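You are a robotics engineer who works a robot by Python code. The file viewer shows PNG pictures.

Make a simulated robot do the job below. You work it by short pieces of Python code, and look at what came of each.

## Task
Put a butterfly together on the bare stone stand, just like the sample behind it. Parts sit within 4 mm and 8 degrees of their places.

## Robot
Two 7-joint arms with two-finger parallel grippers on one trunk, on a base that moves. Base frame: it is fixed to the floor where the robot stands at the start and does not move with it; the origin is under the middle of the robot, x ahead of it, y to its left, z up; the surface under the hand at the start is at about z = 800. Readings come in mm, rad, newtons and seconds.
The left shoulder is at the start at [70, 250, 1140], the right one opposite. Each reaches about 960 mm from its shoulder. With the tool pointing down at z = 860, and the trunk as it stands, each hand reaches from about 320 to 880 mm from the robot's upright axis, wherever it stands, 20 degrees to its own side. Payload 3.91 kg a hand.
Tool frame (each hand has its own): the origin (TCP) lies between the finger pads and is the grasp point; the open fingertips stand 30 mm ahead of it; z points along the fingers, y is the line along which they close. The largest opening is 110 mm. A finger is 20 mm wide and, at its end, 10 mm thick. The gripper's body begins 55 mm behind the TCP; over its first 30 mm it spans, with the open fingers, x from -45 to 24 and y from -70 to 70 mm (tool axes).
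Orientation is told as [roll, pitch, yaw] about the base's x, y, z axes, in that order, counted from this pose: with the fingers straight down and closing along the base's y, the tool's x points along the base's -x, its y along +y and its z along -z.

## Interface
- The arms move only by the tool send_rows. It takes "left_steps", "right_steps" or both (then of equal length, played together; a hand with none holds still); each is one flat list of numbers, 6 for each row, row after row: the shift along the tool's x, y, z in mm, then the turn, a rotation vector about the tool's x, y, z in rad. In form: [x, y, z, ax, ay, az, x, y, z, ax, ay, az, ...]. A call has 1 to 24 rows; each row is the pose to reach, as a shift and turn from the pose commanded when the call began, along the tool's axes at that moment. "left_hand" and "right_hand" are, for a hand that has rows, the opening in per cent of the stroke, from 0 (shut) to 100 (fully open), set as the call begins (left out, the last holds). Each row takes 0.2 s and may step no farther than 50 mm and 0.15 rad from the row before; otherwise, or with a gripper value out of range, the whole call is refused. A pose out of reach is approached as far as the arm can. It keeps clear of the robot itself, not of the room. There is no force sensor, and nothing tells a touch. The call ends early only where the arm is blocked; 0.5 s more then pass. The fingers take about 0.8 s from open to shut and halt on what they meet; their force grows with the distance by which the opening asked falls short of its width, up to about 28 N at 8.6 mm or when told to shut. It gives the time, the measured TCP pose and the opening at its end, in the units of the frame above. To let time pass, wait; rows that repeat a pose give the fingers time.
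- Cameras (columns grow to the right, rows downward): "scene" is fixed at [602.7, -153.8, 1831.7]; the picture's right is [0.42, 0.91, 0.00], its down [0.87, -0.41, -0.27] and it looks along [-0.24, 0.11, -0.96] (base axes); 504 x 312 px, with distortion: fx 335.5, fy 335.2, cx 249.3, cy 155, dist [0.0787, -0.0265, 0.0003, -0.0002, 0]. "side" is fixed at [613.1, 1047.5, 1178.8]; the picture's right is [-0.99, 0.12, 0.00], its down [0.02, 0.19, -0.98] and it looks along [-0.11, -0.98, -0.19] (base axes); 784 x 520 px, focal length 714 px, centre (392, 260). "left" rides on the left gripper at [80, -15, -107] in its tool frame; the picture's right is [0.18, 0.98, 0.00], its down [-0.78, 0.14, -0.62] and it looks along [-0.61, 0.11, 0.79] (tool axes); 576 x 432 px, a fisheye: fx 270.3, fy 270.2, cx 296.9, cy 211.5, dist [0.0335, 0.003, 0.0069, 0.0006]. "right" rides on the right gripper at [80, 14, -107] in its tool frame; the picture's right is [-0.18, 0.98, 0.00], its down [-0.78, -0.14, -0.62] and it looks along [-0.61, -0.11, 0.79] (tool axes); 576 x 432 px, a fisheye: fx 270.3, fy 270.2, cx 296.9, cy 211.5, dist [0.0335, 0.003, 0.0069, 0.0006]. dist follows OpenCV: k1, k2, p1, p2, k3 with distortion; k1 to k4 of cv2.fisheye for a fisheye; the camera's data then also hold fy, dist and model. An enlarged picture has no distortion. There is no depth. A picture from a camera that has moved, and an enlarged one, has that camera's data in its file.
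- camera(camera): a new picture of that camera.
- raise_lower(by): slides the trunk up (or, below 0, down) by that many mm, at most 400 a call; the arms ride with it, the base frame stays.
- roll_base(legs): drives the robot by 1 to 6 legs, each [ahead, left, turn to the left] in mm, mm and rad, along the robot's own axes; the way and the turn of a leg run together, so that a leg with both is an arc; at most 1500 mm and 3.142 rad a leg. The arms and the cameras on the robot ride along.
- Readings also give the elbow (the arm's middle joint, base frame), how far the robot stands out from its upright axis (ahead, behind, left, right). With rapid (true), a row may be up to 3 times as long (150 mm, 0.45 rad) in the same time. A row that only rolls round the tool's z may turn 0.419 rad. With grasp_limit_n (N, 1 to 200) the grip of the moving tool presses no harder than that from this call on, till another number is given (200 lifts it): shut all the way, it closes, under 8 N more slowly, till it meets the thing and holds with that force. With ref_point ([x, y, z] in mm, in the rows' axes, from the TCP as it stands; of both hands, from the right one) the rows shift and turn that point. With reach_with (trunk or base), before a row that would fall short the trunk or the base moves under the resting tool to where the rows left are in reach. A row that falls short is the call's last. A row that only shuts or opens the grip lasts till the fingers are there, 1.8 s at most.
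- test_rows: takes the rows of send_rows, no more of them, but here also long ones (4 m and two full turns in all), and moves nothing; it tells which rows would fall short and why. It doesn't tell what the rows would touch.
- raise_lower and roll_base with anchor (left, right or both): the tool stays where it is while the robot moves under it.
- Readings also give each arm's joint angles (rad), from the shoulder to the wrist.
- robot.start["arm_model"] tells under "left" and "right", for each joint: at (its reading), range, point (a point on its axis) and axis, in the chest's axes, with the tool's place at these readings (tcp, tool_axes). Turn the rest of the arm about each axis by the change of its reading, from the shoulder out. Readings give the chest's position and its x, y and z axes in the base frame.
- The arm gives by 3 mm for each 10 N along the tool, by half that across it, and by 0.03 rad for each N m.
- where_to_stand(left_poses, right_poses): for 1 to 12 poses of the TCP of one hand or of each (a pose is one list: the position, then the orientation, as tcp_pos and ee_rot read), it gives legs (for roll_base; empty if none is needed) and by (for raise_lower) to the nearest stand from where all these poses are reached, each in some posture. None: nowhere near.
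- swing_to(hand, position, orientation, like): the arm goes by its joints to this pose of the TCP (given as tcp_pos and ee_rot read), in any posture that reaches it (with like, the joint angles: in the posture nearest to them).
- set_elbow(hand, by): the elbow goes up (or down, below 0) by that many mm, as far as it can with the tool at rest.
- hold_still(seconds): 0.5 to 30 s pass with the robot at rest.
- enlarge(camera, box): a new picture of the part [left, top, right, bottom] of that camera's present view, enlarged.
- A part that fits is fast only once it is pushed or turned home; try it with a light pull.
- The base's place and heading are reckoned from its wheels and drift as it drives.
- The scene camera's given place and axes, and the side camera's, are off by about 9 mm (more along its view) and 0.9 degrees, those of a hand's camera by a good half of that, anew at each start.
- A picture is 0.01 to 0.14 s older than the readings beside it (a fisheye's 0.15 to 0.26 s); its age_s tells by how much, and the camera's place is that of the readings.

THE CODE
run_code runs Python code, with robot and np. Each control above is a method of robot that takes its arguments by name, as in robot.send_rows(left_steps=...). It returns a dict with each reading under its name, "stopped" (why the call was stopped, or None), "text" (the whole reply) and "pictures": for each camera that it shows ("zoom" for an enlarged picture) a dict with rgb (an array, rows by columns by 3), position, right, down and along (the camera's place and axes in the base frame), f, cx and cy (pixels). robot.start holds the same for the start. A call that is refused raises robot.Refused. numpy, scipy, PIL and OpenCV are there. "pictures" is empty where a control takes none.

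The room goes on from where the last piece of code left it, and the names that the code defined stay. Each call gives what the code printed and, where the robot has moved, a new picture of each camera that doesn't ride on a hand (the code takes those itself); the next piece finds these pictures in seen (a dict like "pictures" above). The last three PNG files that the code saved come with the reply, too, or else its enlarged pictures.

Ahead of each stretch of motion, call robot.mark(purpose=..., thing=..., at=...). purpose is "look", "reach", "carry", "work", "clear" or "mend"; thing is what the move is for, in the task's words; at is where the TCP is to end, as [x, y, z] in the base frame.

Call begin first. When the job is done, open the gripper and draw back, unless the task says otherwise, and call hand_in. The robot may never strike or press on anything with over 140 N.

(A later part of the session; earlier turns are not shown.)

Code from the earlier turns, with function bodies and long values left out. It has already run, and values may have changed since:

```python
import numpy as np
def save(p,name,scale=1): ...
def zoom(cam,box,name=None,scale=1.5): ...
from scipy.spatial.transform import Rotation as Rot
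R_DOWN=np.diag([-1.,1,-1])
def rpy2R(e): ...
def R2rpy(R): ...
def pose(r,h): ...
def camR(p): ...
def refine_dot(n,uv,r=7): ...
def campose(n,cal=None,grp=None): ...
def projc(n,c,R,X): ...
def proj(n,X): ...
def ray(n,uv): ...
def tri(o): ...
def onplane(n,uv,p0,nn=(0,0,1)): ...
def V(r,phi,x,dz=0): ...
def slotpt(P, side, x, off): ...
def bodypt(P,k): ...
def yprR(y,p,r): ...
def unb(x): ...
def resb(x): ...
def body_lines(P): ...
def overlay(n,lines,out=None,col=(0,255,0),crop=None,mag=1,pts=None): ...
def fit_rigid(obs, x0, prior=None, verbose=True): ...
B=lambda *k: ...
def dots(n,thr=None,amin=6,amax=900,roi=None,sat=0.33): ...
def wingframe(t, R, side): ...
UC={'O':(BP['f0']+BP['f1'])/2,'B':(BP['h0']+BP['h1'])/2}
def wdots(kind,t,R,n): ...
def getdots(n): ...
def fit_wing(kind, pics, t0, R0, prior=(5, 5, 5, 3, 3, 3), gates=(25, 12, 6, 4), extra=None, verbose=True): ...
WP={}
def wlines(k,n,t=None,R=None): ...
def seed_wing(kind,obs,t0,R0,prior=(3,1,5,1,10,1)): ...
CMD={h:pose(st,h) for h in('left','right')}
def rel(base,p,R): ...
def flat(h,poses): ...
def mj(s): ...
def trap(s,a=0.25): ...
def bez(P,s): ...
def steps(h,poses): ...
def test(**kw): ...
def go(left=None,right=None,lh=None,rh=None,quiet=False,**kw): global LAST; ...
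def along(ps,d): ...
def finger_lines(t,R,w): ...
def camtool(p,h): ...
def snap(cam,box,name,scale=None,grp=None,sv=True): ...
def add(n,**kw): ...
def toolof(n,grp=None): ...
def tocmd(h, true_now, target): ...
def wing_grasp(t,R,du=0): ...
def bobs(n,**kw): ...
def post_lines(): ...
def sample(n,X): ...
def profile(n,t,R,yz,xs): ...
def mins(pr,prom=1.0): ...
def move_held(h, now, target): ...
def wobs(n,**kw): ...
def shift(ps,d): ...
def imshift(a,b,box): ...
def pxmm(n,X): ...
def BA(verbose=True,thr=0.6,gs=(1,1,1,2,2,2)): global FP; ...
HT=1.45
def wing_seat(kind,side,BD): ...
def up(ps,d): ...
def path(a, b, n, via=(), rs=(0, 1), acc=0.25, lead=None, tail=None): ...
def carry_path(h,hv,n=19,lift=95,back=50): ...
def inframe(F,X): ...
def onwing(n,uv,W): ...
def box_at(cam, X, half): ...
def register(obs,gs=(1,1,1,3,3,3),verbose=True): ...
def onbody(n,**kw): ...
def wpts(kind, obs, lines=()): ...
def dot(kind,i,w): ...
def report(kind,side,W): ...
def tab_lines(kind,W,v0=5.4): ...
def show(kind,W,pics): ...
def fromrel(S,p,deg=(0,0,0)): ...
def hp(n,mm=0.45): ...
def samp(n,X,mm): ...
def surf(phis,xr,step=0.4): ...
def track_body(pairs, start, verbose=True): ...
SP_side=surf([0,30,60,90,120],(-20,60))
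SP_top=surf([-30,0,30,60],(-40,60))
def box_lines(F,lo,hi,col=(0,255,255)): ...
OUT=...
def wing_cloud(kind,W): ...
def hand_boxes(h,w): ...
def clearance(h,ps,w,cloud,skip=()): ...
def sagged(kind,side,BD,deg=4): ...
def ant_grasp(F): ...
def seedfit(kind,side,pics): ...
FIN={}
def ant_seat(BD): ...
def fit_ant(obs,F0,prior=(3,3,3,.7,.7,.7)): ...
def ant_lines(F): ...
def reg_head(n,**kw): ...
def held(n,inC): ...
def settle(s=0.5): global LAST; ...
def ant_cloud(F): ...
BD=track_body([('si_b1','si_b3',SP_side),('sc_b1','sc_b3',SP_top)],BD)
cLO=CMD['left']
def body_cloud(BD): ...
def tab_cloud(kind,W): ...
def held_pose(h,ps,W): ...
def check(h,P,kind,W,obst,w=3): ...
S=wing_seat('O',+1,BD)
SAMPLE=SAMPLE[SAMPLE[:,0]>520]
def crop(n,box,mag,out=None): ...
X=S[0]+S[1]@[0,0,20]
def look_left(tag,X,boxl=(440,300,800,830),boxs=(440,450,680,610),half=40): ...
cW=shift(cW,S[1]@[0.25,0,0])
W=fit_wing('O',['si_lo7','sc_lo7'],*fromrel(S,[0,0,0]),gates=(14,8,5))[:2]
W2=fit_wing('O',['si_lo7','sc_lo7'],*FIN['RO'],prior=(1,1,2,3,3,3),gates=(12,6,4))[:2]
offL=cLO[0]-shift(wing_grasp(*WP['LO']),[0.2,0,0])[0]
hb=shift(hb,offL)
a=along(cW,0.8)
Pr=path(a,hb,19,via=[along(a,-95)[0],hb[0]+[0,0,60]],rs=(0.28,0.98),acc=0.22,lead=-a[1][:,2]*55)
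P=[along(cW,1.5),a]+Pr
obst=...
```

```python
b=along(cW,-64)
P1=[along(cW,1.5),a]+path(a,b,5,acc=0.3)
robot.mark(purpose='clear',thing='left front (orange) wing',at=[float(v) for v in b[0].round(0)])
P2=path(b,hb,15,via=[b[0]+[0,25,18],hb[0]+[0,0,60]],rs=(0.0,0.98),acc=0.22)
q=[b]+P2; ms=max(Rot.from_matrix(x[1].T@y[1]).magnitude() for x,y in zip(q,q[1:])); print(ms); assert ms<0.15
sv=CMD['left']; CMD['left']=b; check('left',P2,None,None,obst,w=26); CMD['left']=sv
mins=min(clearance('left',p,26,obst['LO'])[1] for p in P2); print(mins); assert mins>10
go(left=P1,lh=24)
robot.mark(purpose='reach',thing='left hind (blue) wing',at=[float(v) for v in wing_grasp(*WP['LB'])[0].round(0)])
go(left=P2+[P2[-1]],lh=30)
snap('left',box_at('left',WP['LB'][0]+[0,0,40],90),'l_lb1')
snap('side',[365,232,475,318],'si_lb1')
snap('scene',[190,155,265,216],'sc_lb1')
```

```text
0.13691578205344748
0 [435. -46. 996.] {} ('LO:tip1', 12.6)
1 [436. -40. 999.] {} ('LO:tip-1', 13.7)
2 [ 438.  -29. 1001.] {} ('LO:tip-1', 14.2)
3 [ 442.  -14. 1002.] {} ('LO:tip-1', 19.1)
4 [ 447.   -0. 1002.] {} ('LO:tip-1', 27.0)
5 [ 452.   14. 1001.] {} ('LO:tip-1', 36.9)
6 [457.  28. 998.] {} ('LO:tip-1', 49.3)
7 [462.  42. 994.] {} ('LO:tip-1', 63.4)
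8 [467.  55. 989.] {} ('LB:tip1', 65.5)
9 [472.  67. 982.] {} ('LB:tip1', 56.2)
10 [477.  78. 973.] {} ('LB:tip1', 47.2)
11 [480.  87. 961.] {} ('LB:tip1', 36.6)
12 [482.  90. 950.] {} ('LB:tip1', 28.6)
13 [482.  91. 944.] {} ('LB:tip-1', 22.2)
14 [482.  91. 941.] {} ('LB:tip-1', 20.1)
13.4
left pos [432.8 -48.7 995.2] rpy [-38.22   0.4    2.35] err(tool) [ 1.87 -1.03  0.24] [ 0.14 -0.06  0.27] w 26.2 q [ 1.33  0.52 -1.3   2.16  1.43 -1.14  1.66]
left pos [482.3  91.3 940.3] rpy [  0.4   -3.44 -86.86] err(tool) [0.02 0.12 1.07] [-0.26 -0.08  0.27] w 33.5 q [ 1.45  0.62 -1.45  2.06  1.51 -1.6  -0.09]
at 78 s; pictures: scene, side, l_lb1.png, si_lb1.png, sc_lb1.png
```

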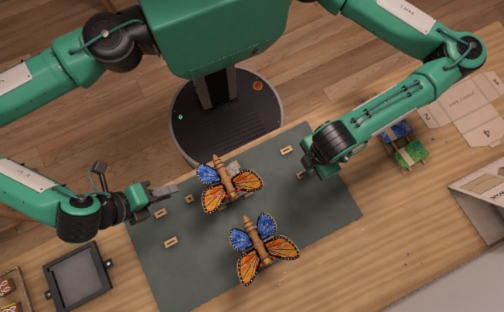

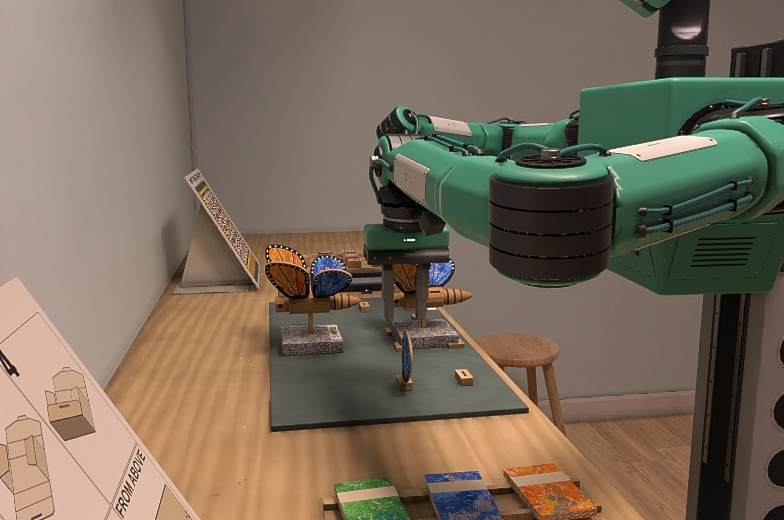

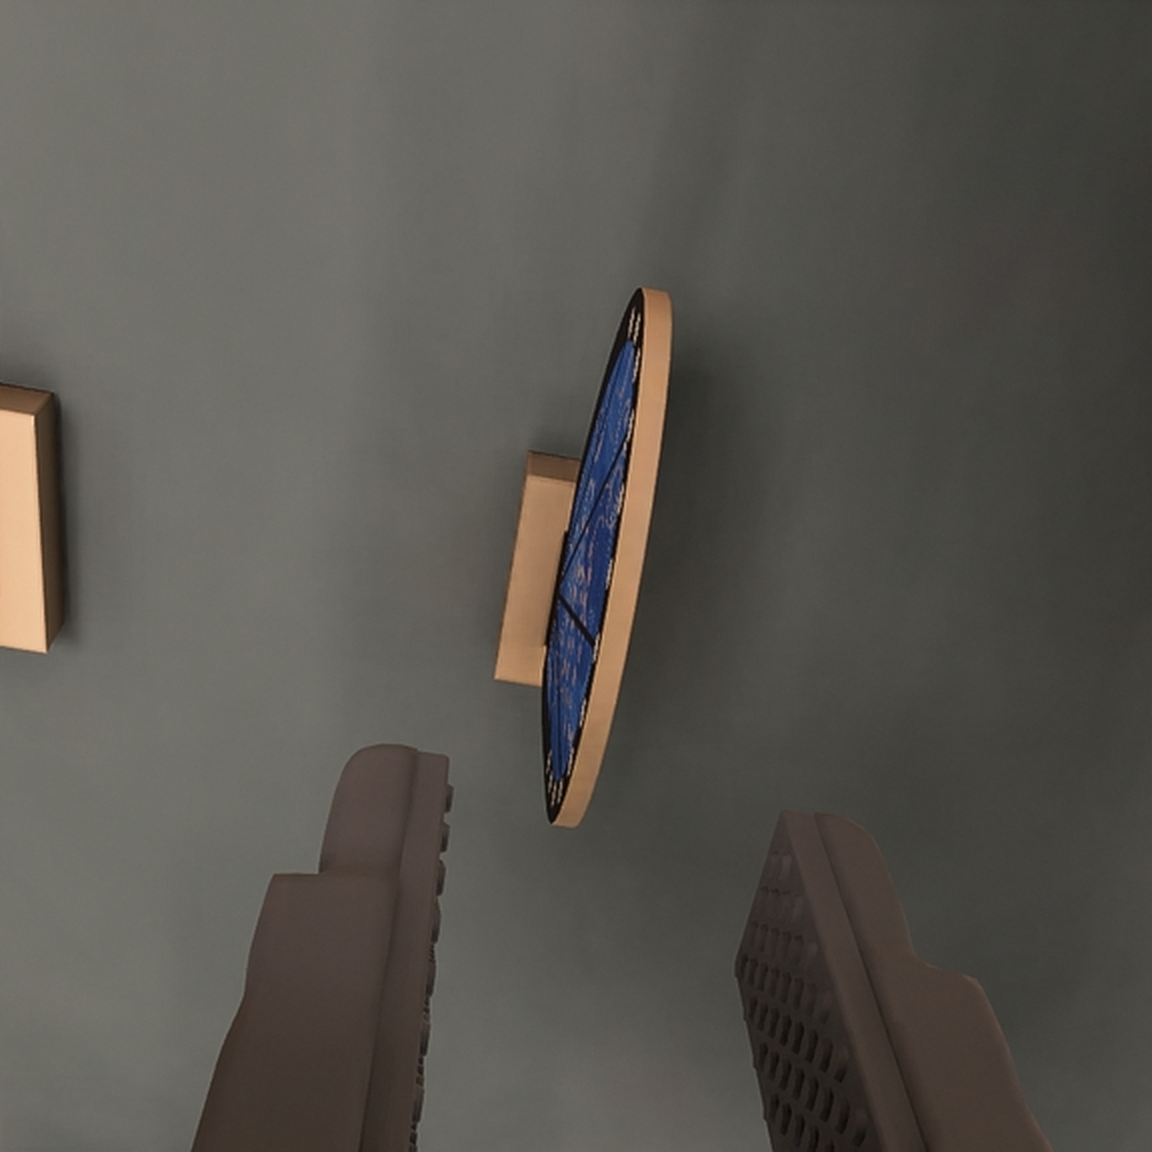

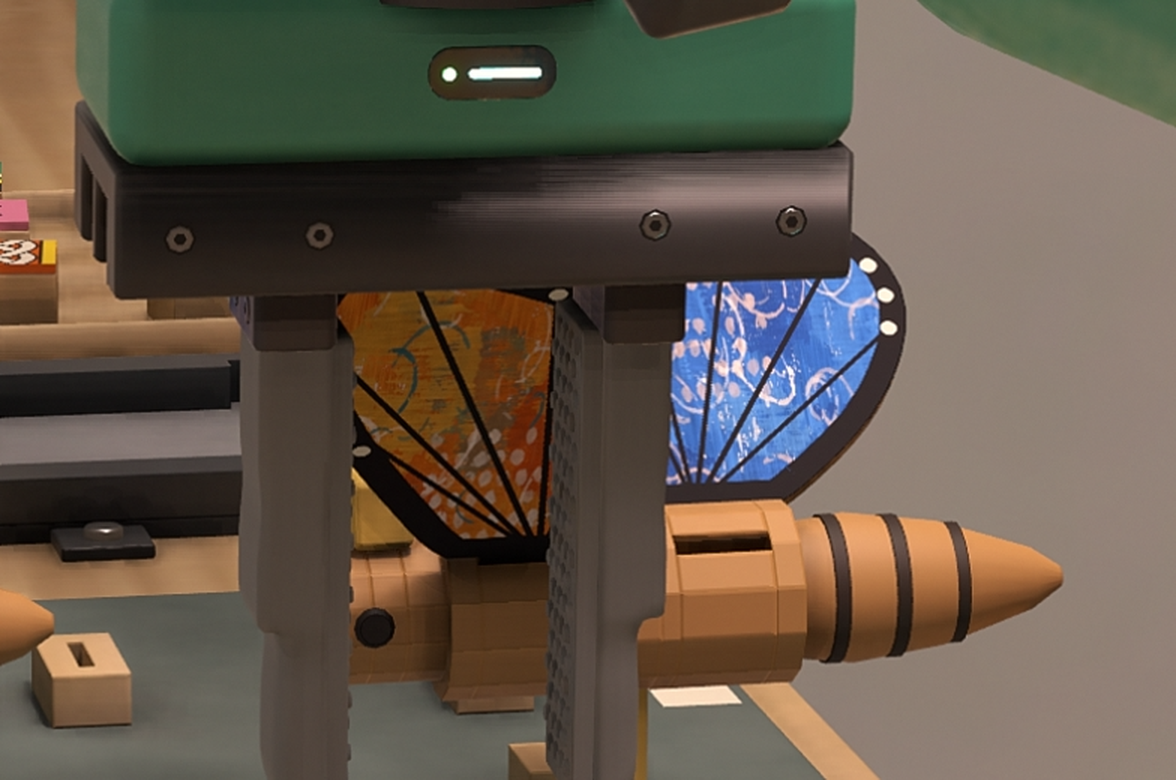

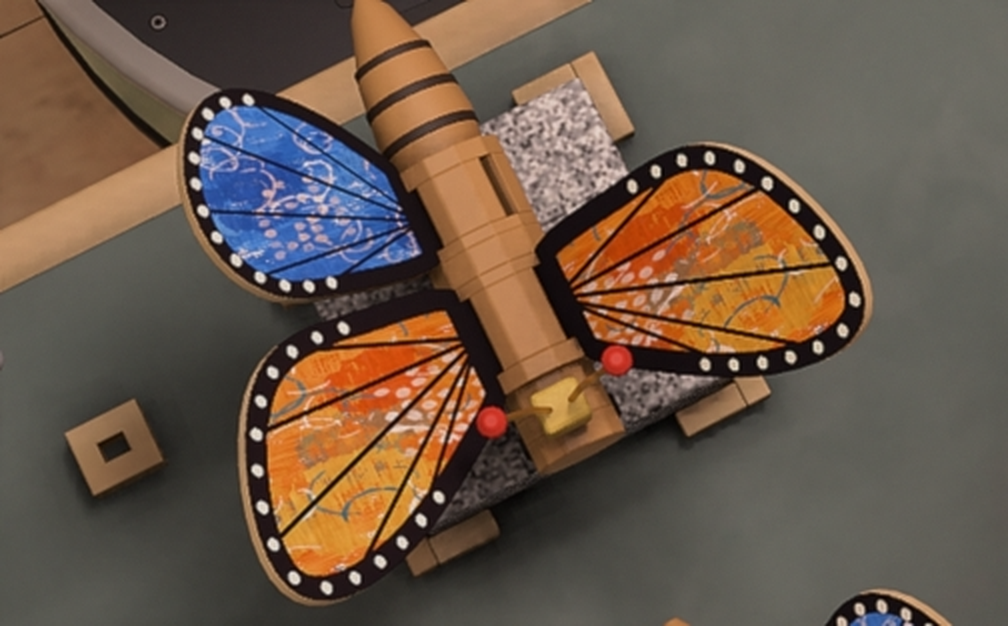

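```python
register(wobs('l_lb1',LBb=(527,475),LBa=(494,679),LOc=(35,415),LOd=(47,653)),gs=(1,1,1,1.5,1.5,1.5))
T=toolof('l_lb1'); g=wing_grasp(*WP['LB']); print('tool',T[0],'cmd',CMD['left'][0],'rel',rel(T,*g)*[1,1,1,57.3,57.3,57.3])
W=WP['LB']; poly=OUT['B']
L=[W[0]+np.c_[np.r_[poly[:,0],poly[0,0]]-UC['B']+.55,np.full(len(poly)+1,w),np.r_[poly[:,1],poly[0,1]]]@W[1].T for w in(HT,-HT)]
overlay('l_lb1',L+[np.array([p]) for p in wdots('B',*W,'l_lb1')],crop=(420,260,760,860),mag=1.5)
print(SP_side.shape,SP_side.min(0),SP_side.max(0),SP_top.min(0),SP_top.max(0))
FIN['LO']=fit_wing('O',['sc_lb1'],*sagged('O',1,BD,4),prior=(0.5,0.5,1,3,2,1),gates=(16,8,5))[:2]; report('O',1,FIN['LO'])
show('O',FIN['LO'],['si_lb1','sc_lb1'])
```

```text
reg [-0.67  0.87  0.92  0.23  0.16 -0.41] [(-0.0, 1.0), (1.0, 0.0), (-1.0, -1.0), (-0.0, -0.0)]
tool [480.75  93.93 942.67] cmd [482.17  91.34 941.37] rel [-1.95 -0.8  58.92  0.08 -0.13 -0.22]
(15360, 3) [-20.    -4.45 -11.66] [58.6  16.59 16.59] [-32.6  -12.15   3.8 ] [58.6  16.31 16.59]
O t [ 437.26 -136.56  881.53] ypr [  2.55   1.06 -43.52] dx [ 0.16 -0.08 -1.04 -1.57  0.76 -0.35]
    sc_lb1 16 mean [ 0.01 -0.02] rms 0.19
origin [ 0.16 -0.92 -1.  ] deg [-5.57  0.74 -0.38] tip corners [array([-10.71,  -0.32,   4.51]), array([11.19, -0.47,  4.24])]
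at 78 s; pictures: ov_l_lb1.png, ov_si_lb1.png, ov_sc_lb1.png
```

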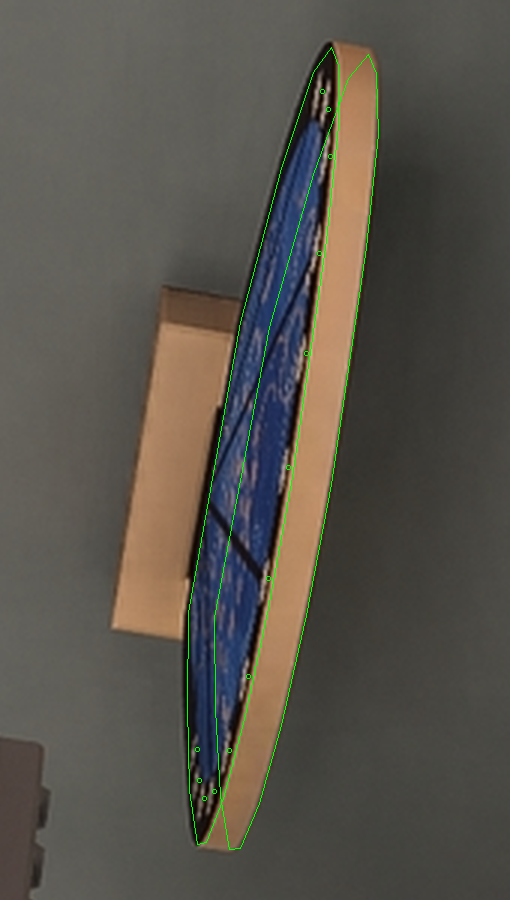

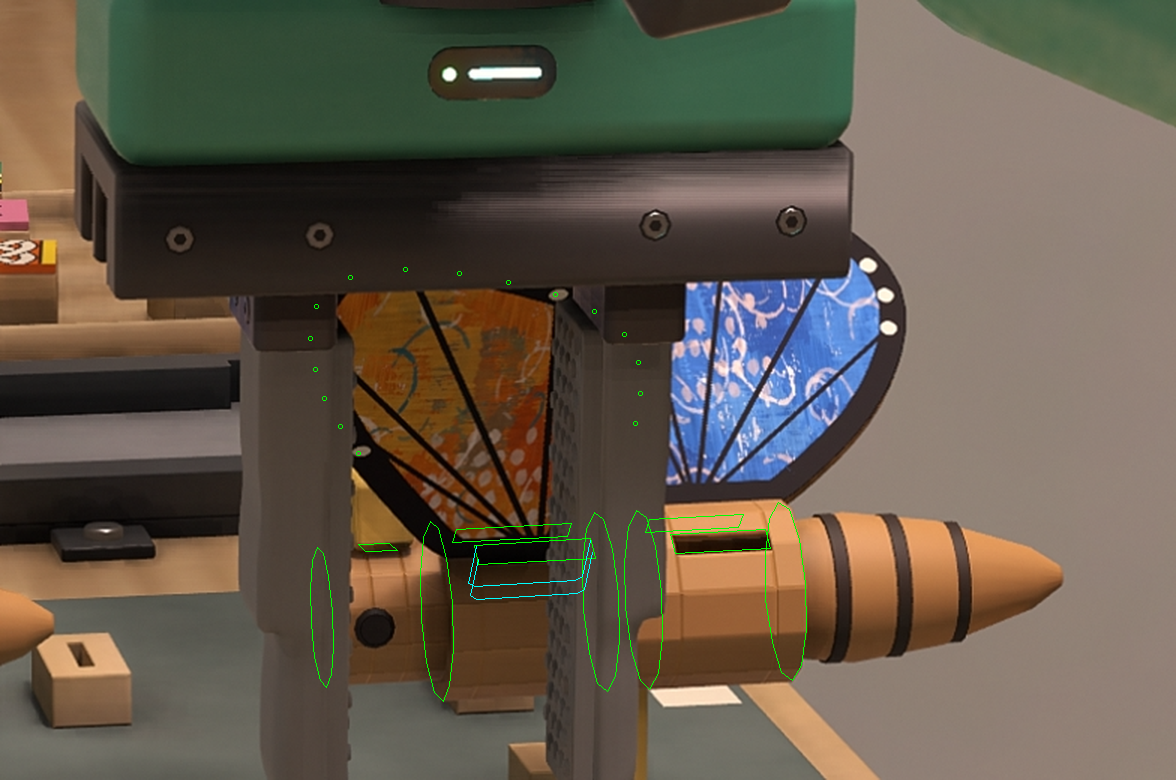

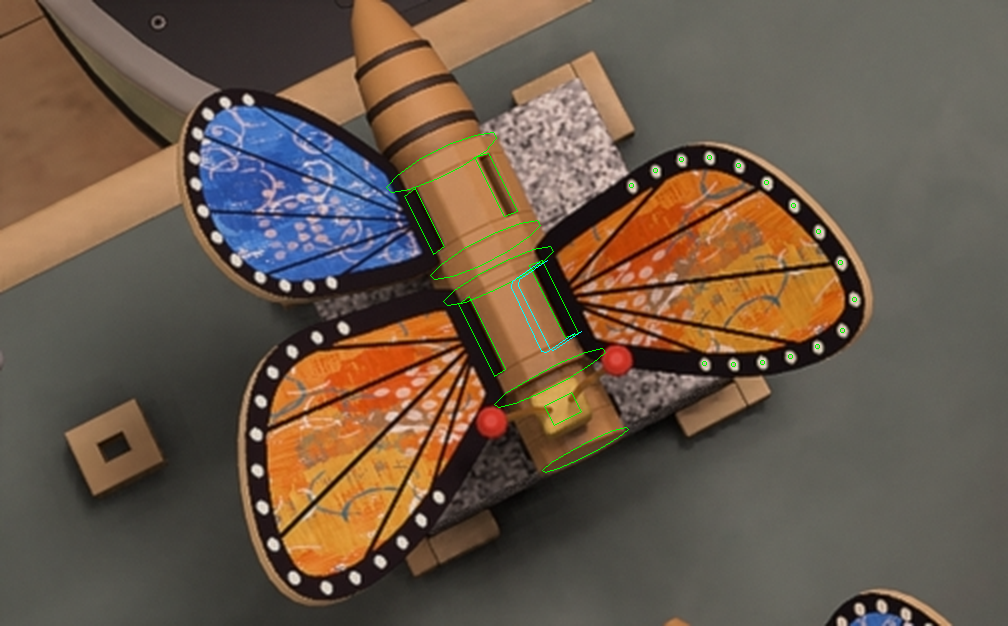

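```python
g=shift(wing_grasp(*WP['LB']),[-0.2,0.3,0]); c=tocmd('left',T,g); c=(c[0],CMD['left'][1])
P=path(CMD['left'],c,5); print(steps('left',P))
go(left=P,lh=15)
go(left=[CMD['left']],lh=0)
cLB=CMD['left']
snap('left',box_at('left',WP['LB'][0]+[0,0,30],60),'l_lb2')
snap('side',[365,232,475,318],'si_lb2')
snap('scene',[190,155,265,216],'sc_lb2')
```

```text
(np.float64(15.715166683245036), 0.0)
left pos [481.3  83.7 884.3] rpy [  0.23  -3.32 -86.75] err(tool) [-2.72 -0.55 -1.5 ] [-0.09  0.03  0.16] w 16.3 q [ 1.36  0.6  -1.51  2.04  1.39 -1.53 -0.09]
left pos [480.9  84.2 884.4] rpy [  0.23  -3.5  -86.75] err(tool) [-2.2  -0.92 -1.63] [-0.09 -0.14  0.16] w 2.1 q [ 1.36  0.6  -1.51  2.04  1.39 -1.53 -0.09]
at 80 s; pictures: scene, side, l_lb2.png, si_lb2.png, sc_lb2.png
```

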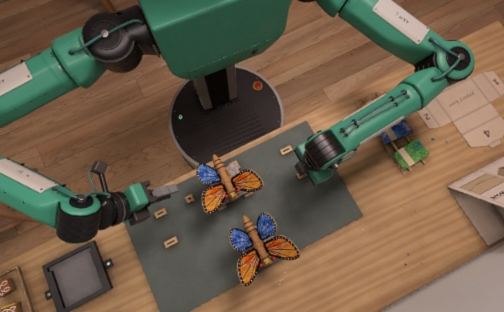

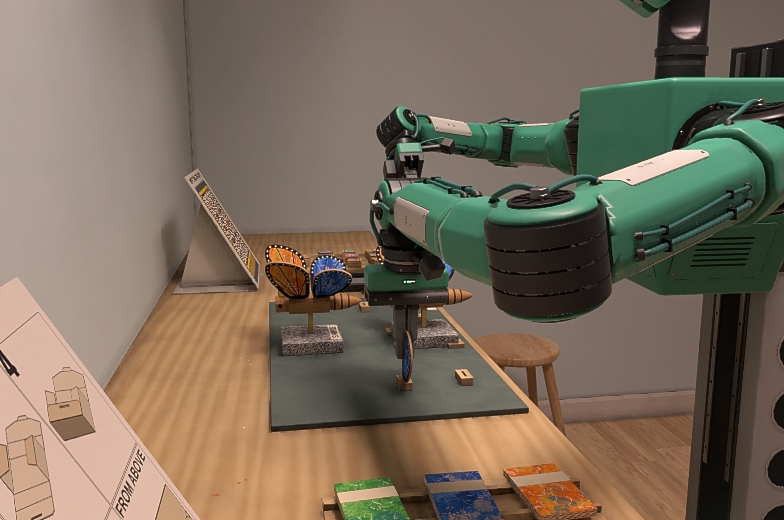

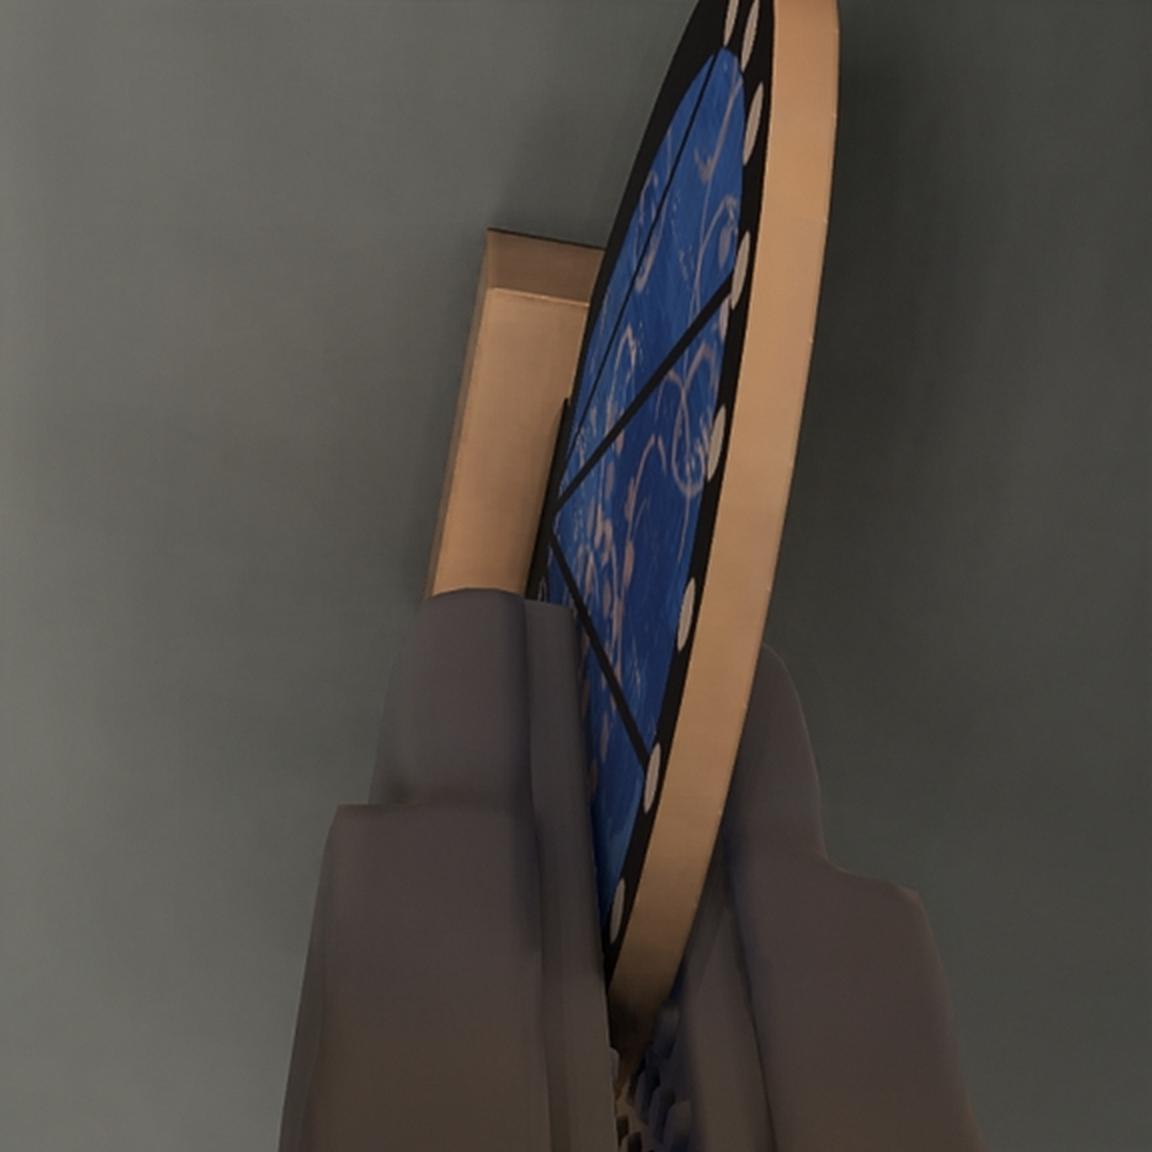

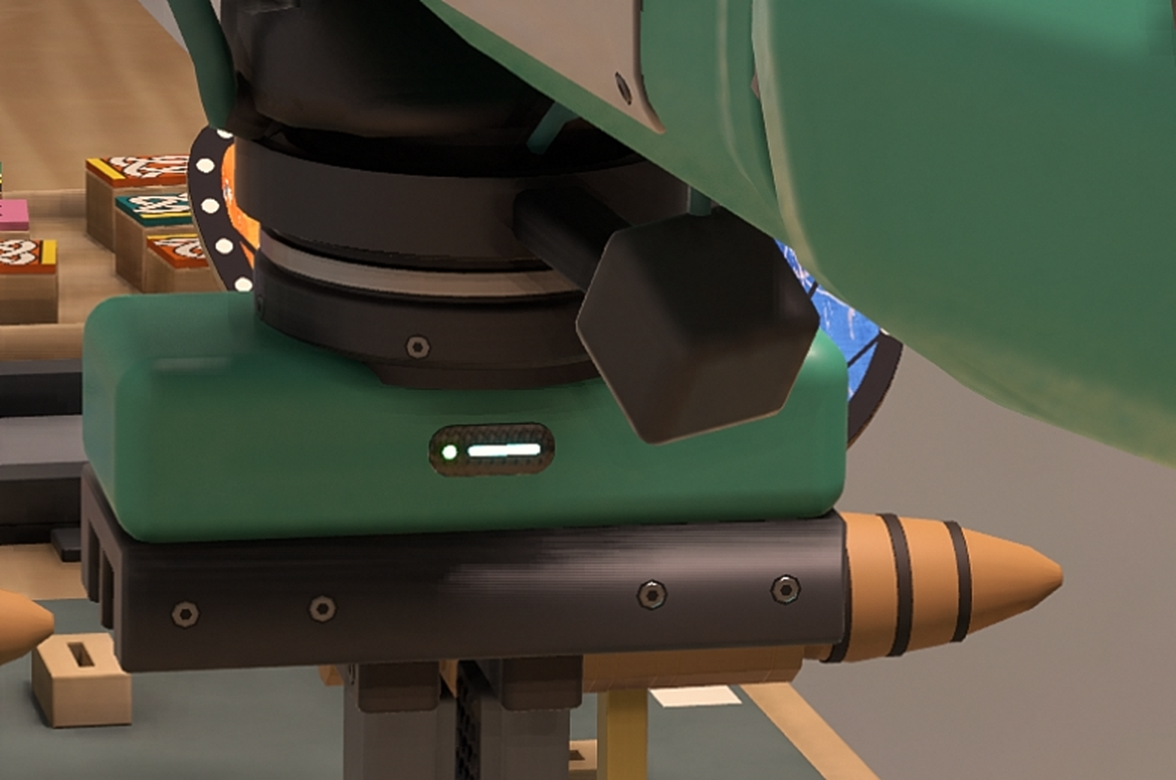

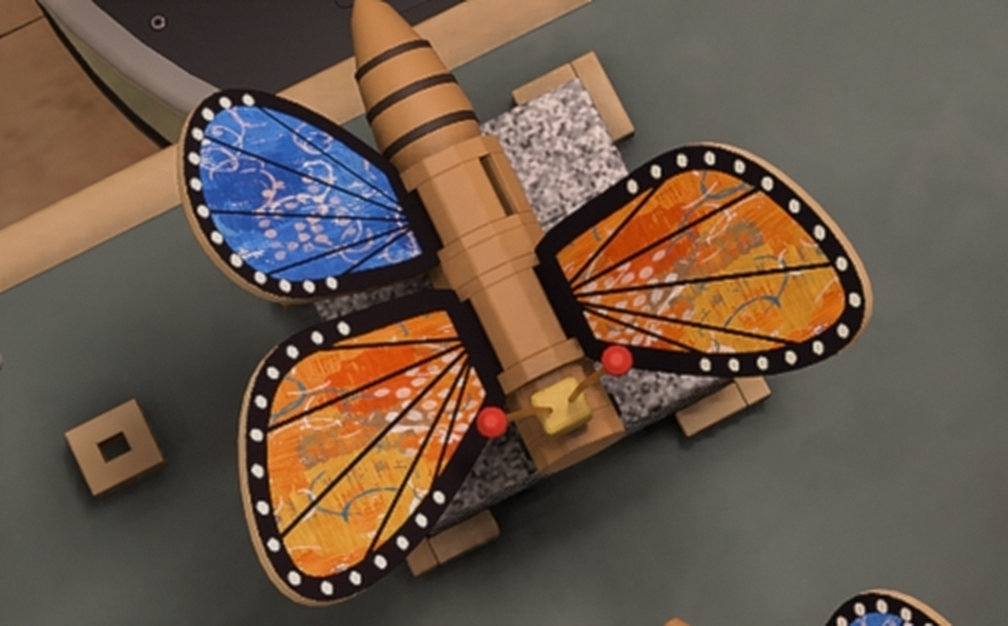

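```python
Pside=SP_side[(SP_side[:,0]<-8)|((SP_side[:,0]>30)&(SP_side[:,2]<4)&(SP_side[:,0]<50))]
BDn=track_body([('si_b1','si_lb1',Pside),('sc_b1','sc_lb1',SP_top)],BD)
def about(S,v,deg):
    p=S[0]+S[1]@[0,0,v]; R=S[1]@Rot.from_rotvec(np.radians(deg)).as_matrix(); return p-R@[0,0,v],R
S0=wing_seat('B',+1,BDn); S=about(S0,15,(-1.5,0,0))
hv=move_held('left',WP['LB'],fromrel(S,[-0.5,-1.0,20]))
print(hv[0],Rot.from_matrix(hv[1]@R_DOWN.T).as_euler('xyz',degrees=True), Rot.from_matrix(CMD['left'][1].T@hv[1]).magnitude())
a=CMD['left']
P=path(a,hv,20,via=[a[0]+[-15,0,95],along(hv,-55)[0]+[-15,0,0]],rs=(0.19,0.94),acc=0.22,lead=np.array([0,0,20.])); print(steps('left',P))
obst=dict(ant=ant_cloud(ant_seat(BD)),body=body_cloud(BD),RO=wing_cloud('O',FIN['RO']),RB=wing_cloud('B',FIN['RB']),LO=wing_cloud('O',FIN['LO']),sample=SAMPLE)
check('left',P+[along(hv,10),along(hv,20)],'B',WP['LB'],obst)
r=test(left=P)
```

```text
body [ 418.01 -136.36  881.98] [2.3  0.79 3.39]
[401.4  -72.44 959.29] [-40.11   0.79   2.3 ] 1.6588168597875261
(np.float64(15.570986662105643), 0.13486315933231932)
0 [482.  86. 884.] {'ant': 202.2, 'body': 193.4, 'RO': 225.0, 'RB': 235.7, 'LO': 156.1, 'sample': 179.2} ('LO:body', 98.4)
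1 [482.  86. 890.] {'ant': 200.7, 'body': 193.0, 'RO': 224.4, 'RB': 235.1, 'LO': 153.3, 'sample': 177.3} ('LO:body', 98.1)
2 [482.  86. 899.] {'ant': 198.6, 'body': 192.5, 'RO': 223.5, 'RB': 234.2, 'LO': 148.9, 'sample': 174.6} ('LO:body', 97.6)
3 [480.  86. 911.] {'ant': 195.4, 'body': 190.9, 'RO': 222.0, 'RB': 232.4, 'LO': 143.1, 'sample': 171.9} ('LO:body', 96.8)
4 [475.  82. 925.] {'ant': 188.7, 'body': 186.2, 'RO': 216.8, 'RB': 226.5, 'LO': 134.5, 'sample': 168.2} ('LO:body', 95.1)
5 [469.  76. 937.] {'ant': 179.7, 'body': 177.8, 'RO': 208.6, 'RB': 217.3, 'LO': 124.4, 'sample': 162.9} ('LO:body', 93.3)
6 [461.  67. 948.] {'ant': 168.6, 'body': 166.2, 'RO': 196.9, 'RB': 204.3, 'LO': 113.1, 'sample': 157.4} ('LO:body', 91.8)
7 [454.  57. 957.] {'ant': 155.9, 'body': 153.4, 'RO': 184.0, 'RB': 189.9, 'LO': 100.8, 'sample': 151.7} ('LO:body', 91.0)
8 [446.  46. 964.] {'ant': 142.6, 'body': 139.3, 'RO': 169.9, 'RB': 173.6, 'LO': 88.6, 'sample': 146.3} ('LO:fing-1', 85.6)
9 [438.  34. 970.] {'ant': 128.6, 'body': 124.8, 'RO': 154.7, 'RB': 157.0, 'LO': 76.1, 'sample': 142.1} ('LO:tip-1', 73.3)
10 [430.  21. 975.] {'ant': 114.9, 'body': 110.1, 'RO': 139.1, 'RB': 140.3, 'LO': 63.3, 'sample': 139.1} ('LO:tip-1', 60.5)
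11 [423.   8. 978.] {'ant': 102.0, 'body': 95.2, 'RO': 123.3, 'RB': 123.8, 'LO': 50.4, 'sample': 137.5} ('LO:tip-1', 48.3)
12 [416.  -6. 980.] {'ant': 90.2, 'body': 80.3, 'RO': 107.4, 'RB': 107.4, 'LO': 37.9, 'sample': 137.0} ('LO:tip-1', 37.3)
13 [410. -20. 980.] {'ant': 79.8, 'body': 65.4, 'RO': 91.7, 'RB': 91.2, 'LO': 26.8, 'sample': 137.0} ('LO:tip-1', 28.2)
14 [404. -35. 978.] {'ant': 70.7, 'body': 50.5, 'RO': 76.2, 'RB': 74.9, 'LO': 17.4, 'sample': 137.6} ('LO:tip-1', 22.2)
15 [401. -49. 975.] {'ant': 63.0, 'body': 35.8, 'RO': 60.8, 'RB': 58.6, 'LO': 11.9, 'sample': 138.2} ('LO:tip-1', 17.0)
16 [399. -60. 969.] {'ant': 57.9, 'body': 23.8, 'RO': 48.0, 'RB': 45.3, 'LO': 10.0, 'sample': 138.2} ('LO:tip1', 13.1)
17 [400. -68. 964.] {'ant': 53.8, 'body': 15.3, 'RO': 39.0, 'RB': 36.3, 'LO': 9.0, 'sample': 137.1} ('LO:tip1', 10.8)
18 [401. -71. 961.] {'ant': 51.2, 'body': 10.1, 'RO': 34.1, 'RB': 31.5, 'LO': 7.9, 'sample': 136.0} ('LO:tip1', 9.0)
19 [401. -72. 959.] {'ant': 50.2, 'body': 8.3, 'RO': 32.6, 'RB': 30.1, 'LO': 7.7, 'sample': 135.6} ('LO:tip1', 8.5)
20 [402. -79. 952.] {'ant': 48.3, 'body': 1.5, 'RO': 26.2, 'RB': 23.0, 'LO': 7.3, 'sample': 135.6} ('LO:tip1', 8.0)
21 [402. -85. 944.] {'ant': 47.5, 'body': 0.4, 'RO': 22.6, 'RB': 18.7, 'LO': 6.8, 'sample': 135.8} ('LO:tip1', 7.9)
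every row is in reach
at 80 s; pictures: scene, side
```

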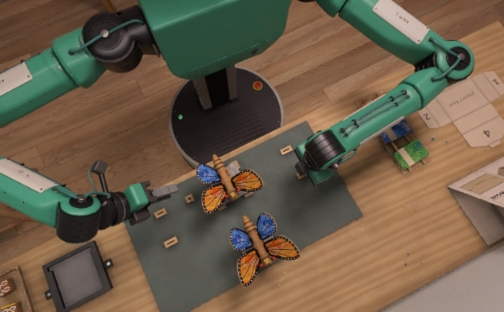

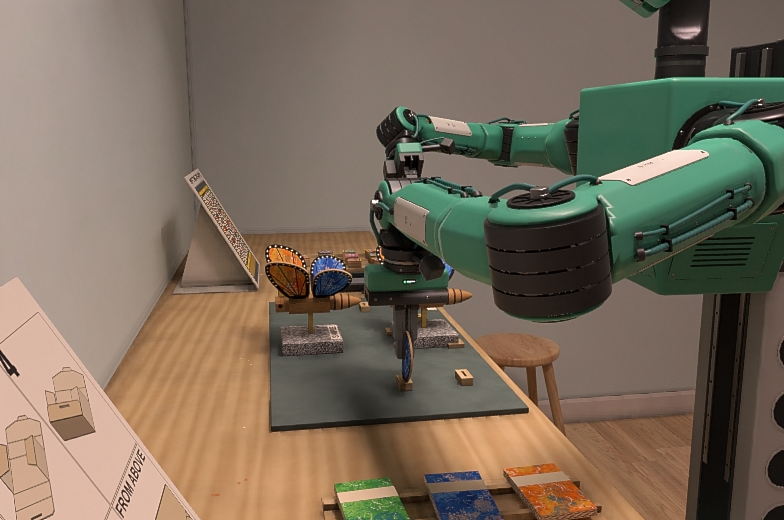

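```python
BD=BDn
P=path(a,hv,20,via=[a[0]+[-15,0,95],along(hv,-55)[0]+[-22,0,0]],rs=(0.19,0.92),acc=0.22,lead=np.array([0,0,20.])); print(steps('left',P))
Wpred=held_pose('left',hv,WP['LB'])
robot.mark(purpose='carry',thing='left hind (blue) wing',at=[float(v) for v in wing_grasp(*S)[0].round(0)])
go(left=P+[P[-1]]*2)
X=S[0]+S[1]@[0,0,20]
snap('left',box_at('left',X,40),'l_lb3')
snap('side',[365,232,475,318],'si_lb3')
snap('scene',[190,155,265,216],'sc_lb3')
show('B',Wpred,['l_lb3','si_lb3','sc_lb3'])
```

```text
(np.float64(15.669908932541087), 0.1385580404099171)
left pos [401.8 -73.  960.9] rpy [-39.99   0.8    2.46] err(tool) [-0.35 -1.48 -0.87] [-0.11 -0.1  -0.13] w 2.1 q [ 1.22  0.46 -1.32  2.21  1.26 -1.14  1.75]
at 85 s; pictures: scene, side, ov_l_lb3.png, ov_si_lb3.png, ov_sc_lb3.png
```

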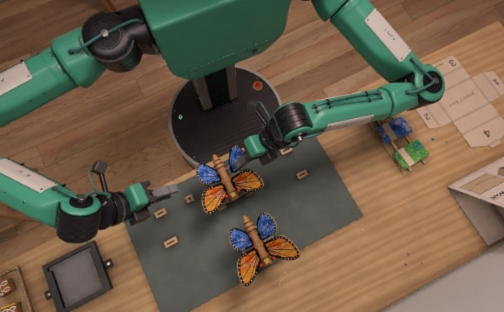

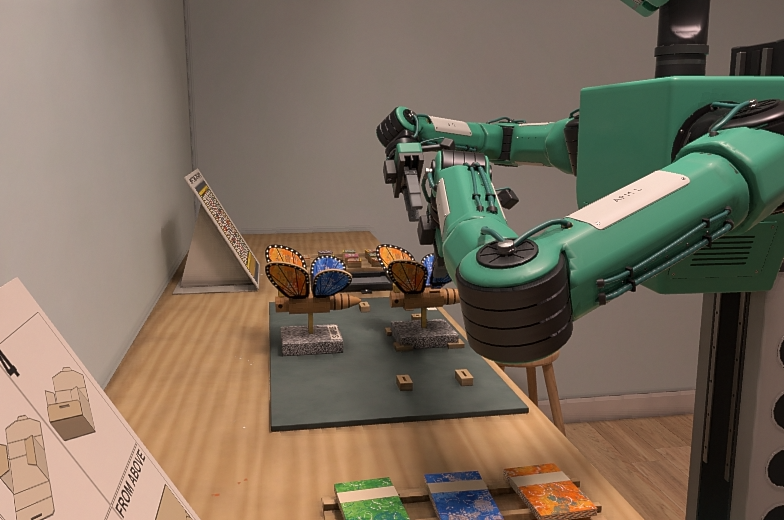

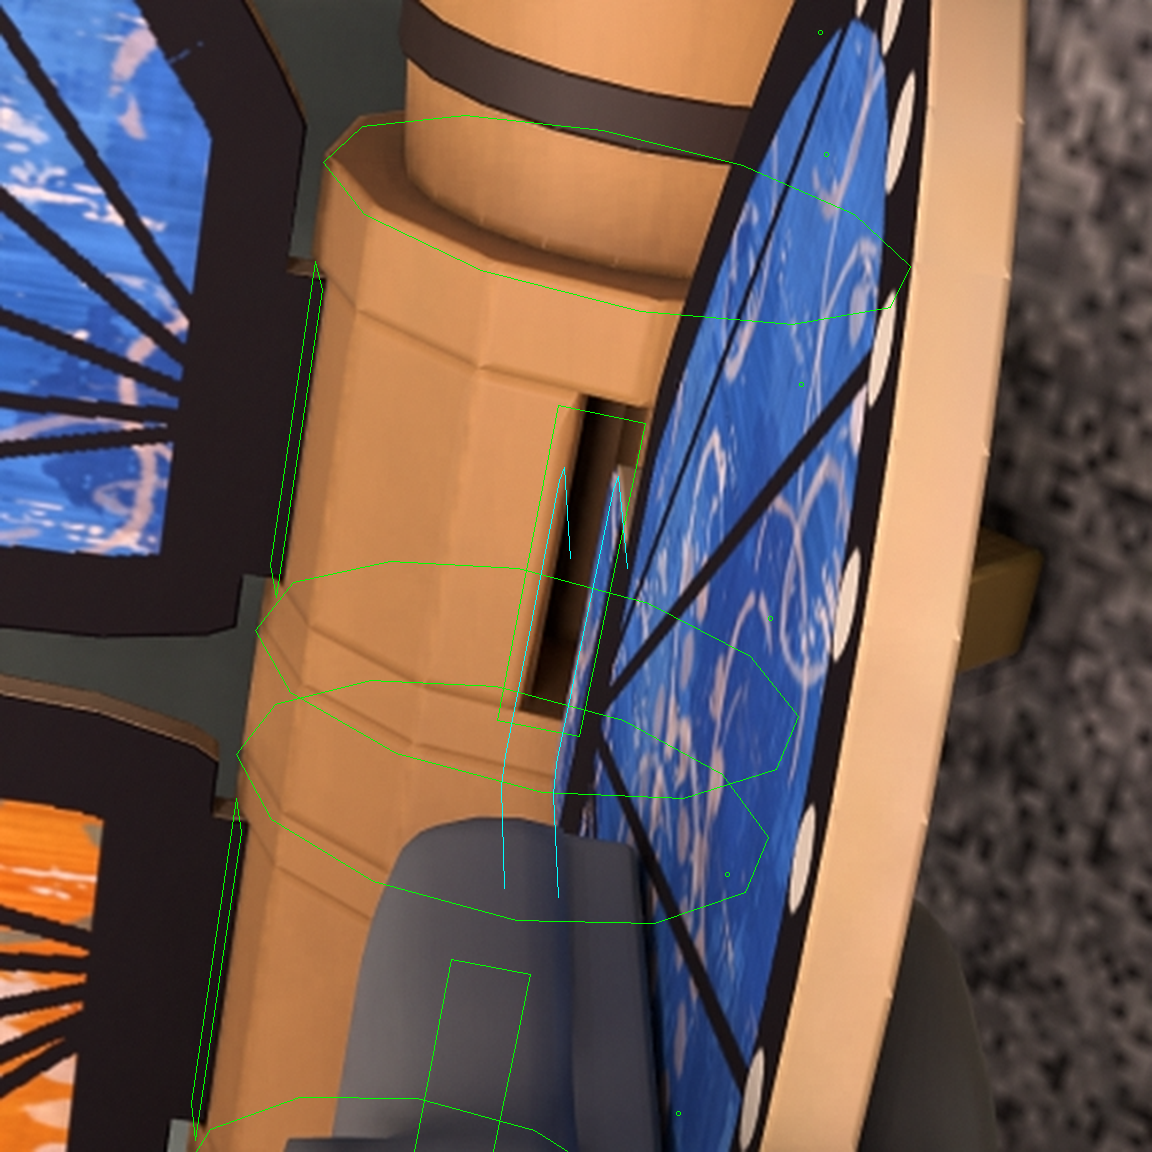

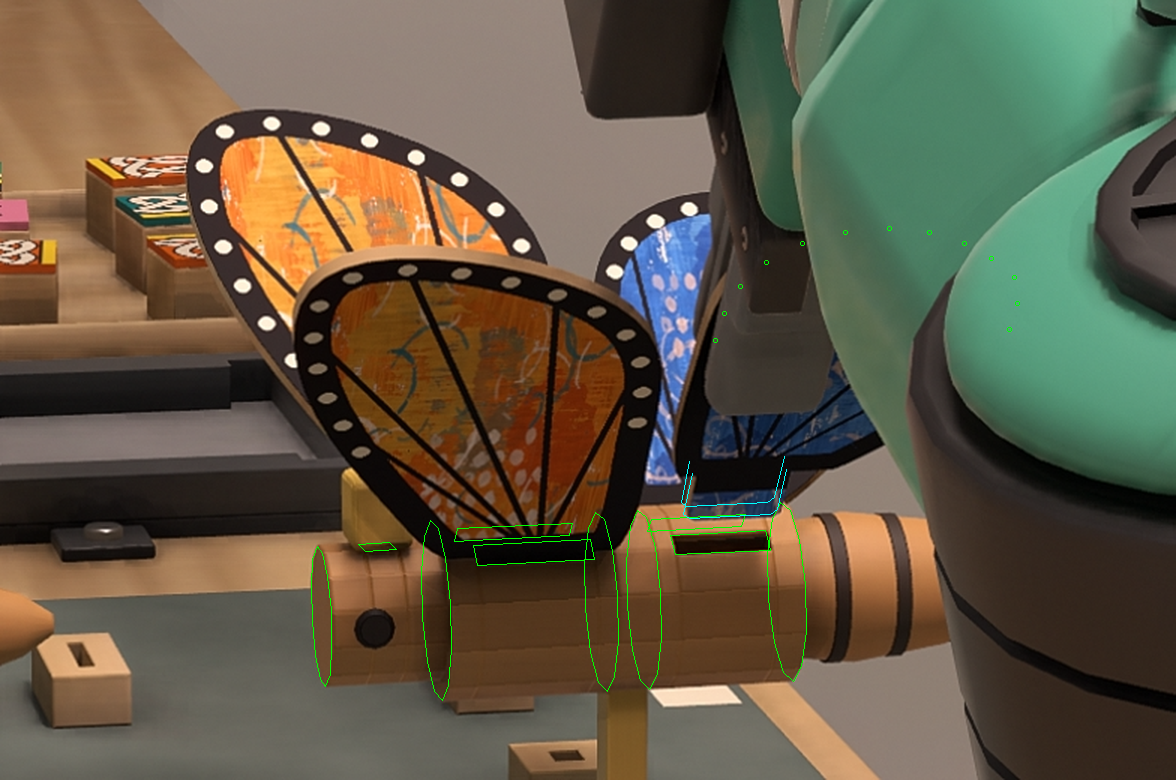

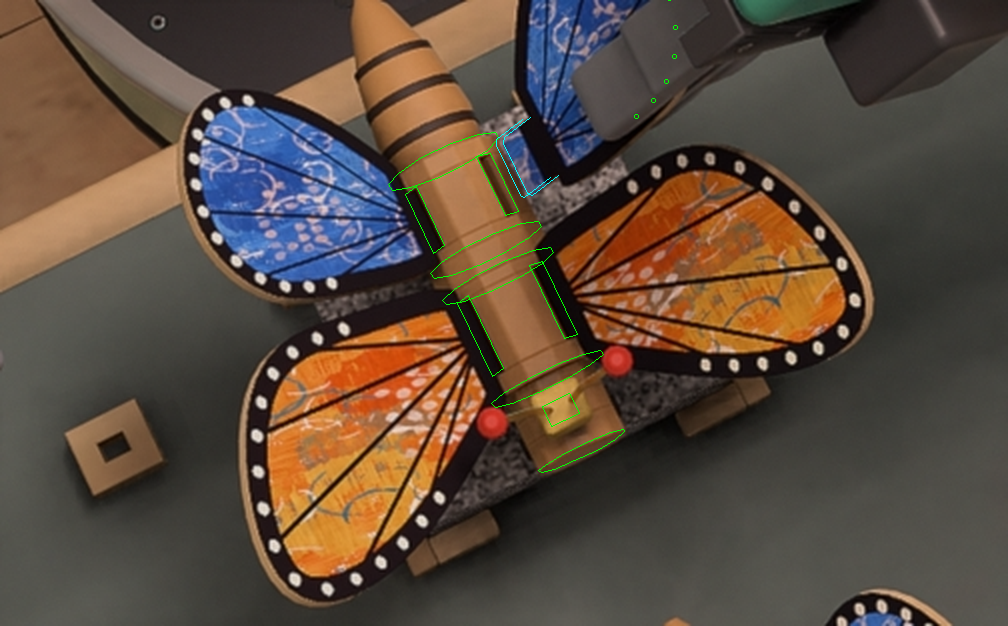

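```python
snap('scene',[205,140,265,190],'sc_lb3b')
crop('l_lb3',(440,340,760,840),2); crop('si_lb3',(630,430,870,590),4)
overlay('l_lb3',[])
D=getdots('l_lb3'); print(D[(D[:,0]>740)&(D[:,0]<915)])
print(proj('l_lb3',wdots('B',*Wpred,'l_lb3')))
for k in['LH1','LH2','LH3','LH4']: print(k,proj('l_lb3',BD[0]+BD[1]@B(k)))
print(getdots('sc_lb3b'))
```

```text
[[ 860.57    6.91]
 [ 890.63   22.98]
 [ 900.3   132.51]
 [ 874.98  369.55]
 [ 848.84  602.8 ]
 [ 802.59  860.7 ]
 [ 752.05 1100.28]]
[[ 802.22  -21.01]
 [ 820.7    33.34]
 [ 826.81  155.43]
 [ 801.81  385.11]
 [ 770.56  618.53]
 [ 727.65  874.64]
 [ 678.76 1114.07]
 [ 628.48 1310.41]
 [ 583.35 1442.91]
 [ 548.78 1495.8 ]
 [ 526.94 1475.66]
 [ 515.69 1408.53]
 [ 510.52 1319.27]]
LH1 [[580.34 736.87]]
LH2 [[498.03 720.61]]
LH3 [[558.7  406.28]]
LH4 [[645.66 423.92]]
[[860.08  32.92]
 [919.76  69.45]
 [947.16  13.04]
 [881.17  13.9 ]
 [991.67  21.91]
 [652.63 135.79]
 [839.79  39.82]
 [492.35  62.11]
 [524.21  65.17]
 [474.55  72.02]
 [507.8   80.36]
 [551.59  87.35]
 [533.91  90.07]
 [441.67 119.14]
 [586.98  92.82]
 [604.67  91.  ]
 [574.04 101.81]
 [466.13 107.59]
 [581.3  121.99]
 [961.25 142.29]
 [601.09 147.75]
 [888.96 150.14]
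 [922.9  191.72]
 [825.16 188.41]
 [769.04 229.24]
 [707.68 244.  ]
 [698.01 249.03]
 [641.21 286.03]
 [ 74.41 293.82]
 [101.86 294.14]
 [124.71 296.84]
 [ 99.3  310.43]
 [ 74.54 316.35]
 [ 50.69 327.68]
 [469.49 337.5 ]
 [475.46 346.9 ]
 [ 41.27 354.59]
 [486.8  375.68]
 [ 39.44 381.3 ]
 [661.15 381.02]
 [502.   420.2 ]
 [627.03 383.63]
 [697.13 391.31]
 [595.36 396.9 ]
 [731.31 411.76]
 [ 36.08 412.28]
 [566.76 415.14]
 [763.96 439.3 ]
 [ 44.64 445.29]
 [280.31 450.39]
 [283.48 460.57]
 [794.66 471.28]
 [274.13 475.64]
 [ 61.66 477.38]
 [285.54 494.15]
 [821.35 509.06]
 [113.97 525.78]
 [200.83 531.96]
 [144.27 535.48]
 [173.49 536.51]
 [514.93 537.76]
 [270.54 543.28]
 [221.76 556.8 ]
 [837.49 553.13]
 [188.99 564.51]
 [201.78 571.67]
 [530.68 567.05]
 [215.69 587.95]
 [822.99 591.09]
 [183.43 599.5 ]
 [131.12 609.15]
 [792.82 611.1 ]
 [833.24 614.42]
 [153.25 616.54]
 [345.03 621.57]
 [759.08 621.16]
 [724.38 624.33]
 [654.33 624.82]
 [688.94 624.83]]
at 85 s; pictures: crop_l_lb3.png, crop_si_lb3.png, ov_l_lb3.png
```

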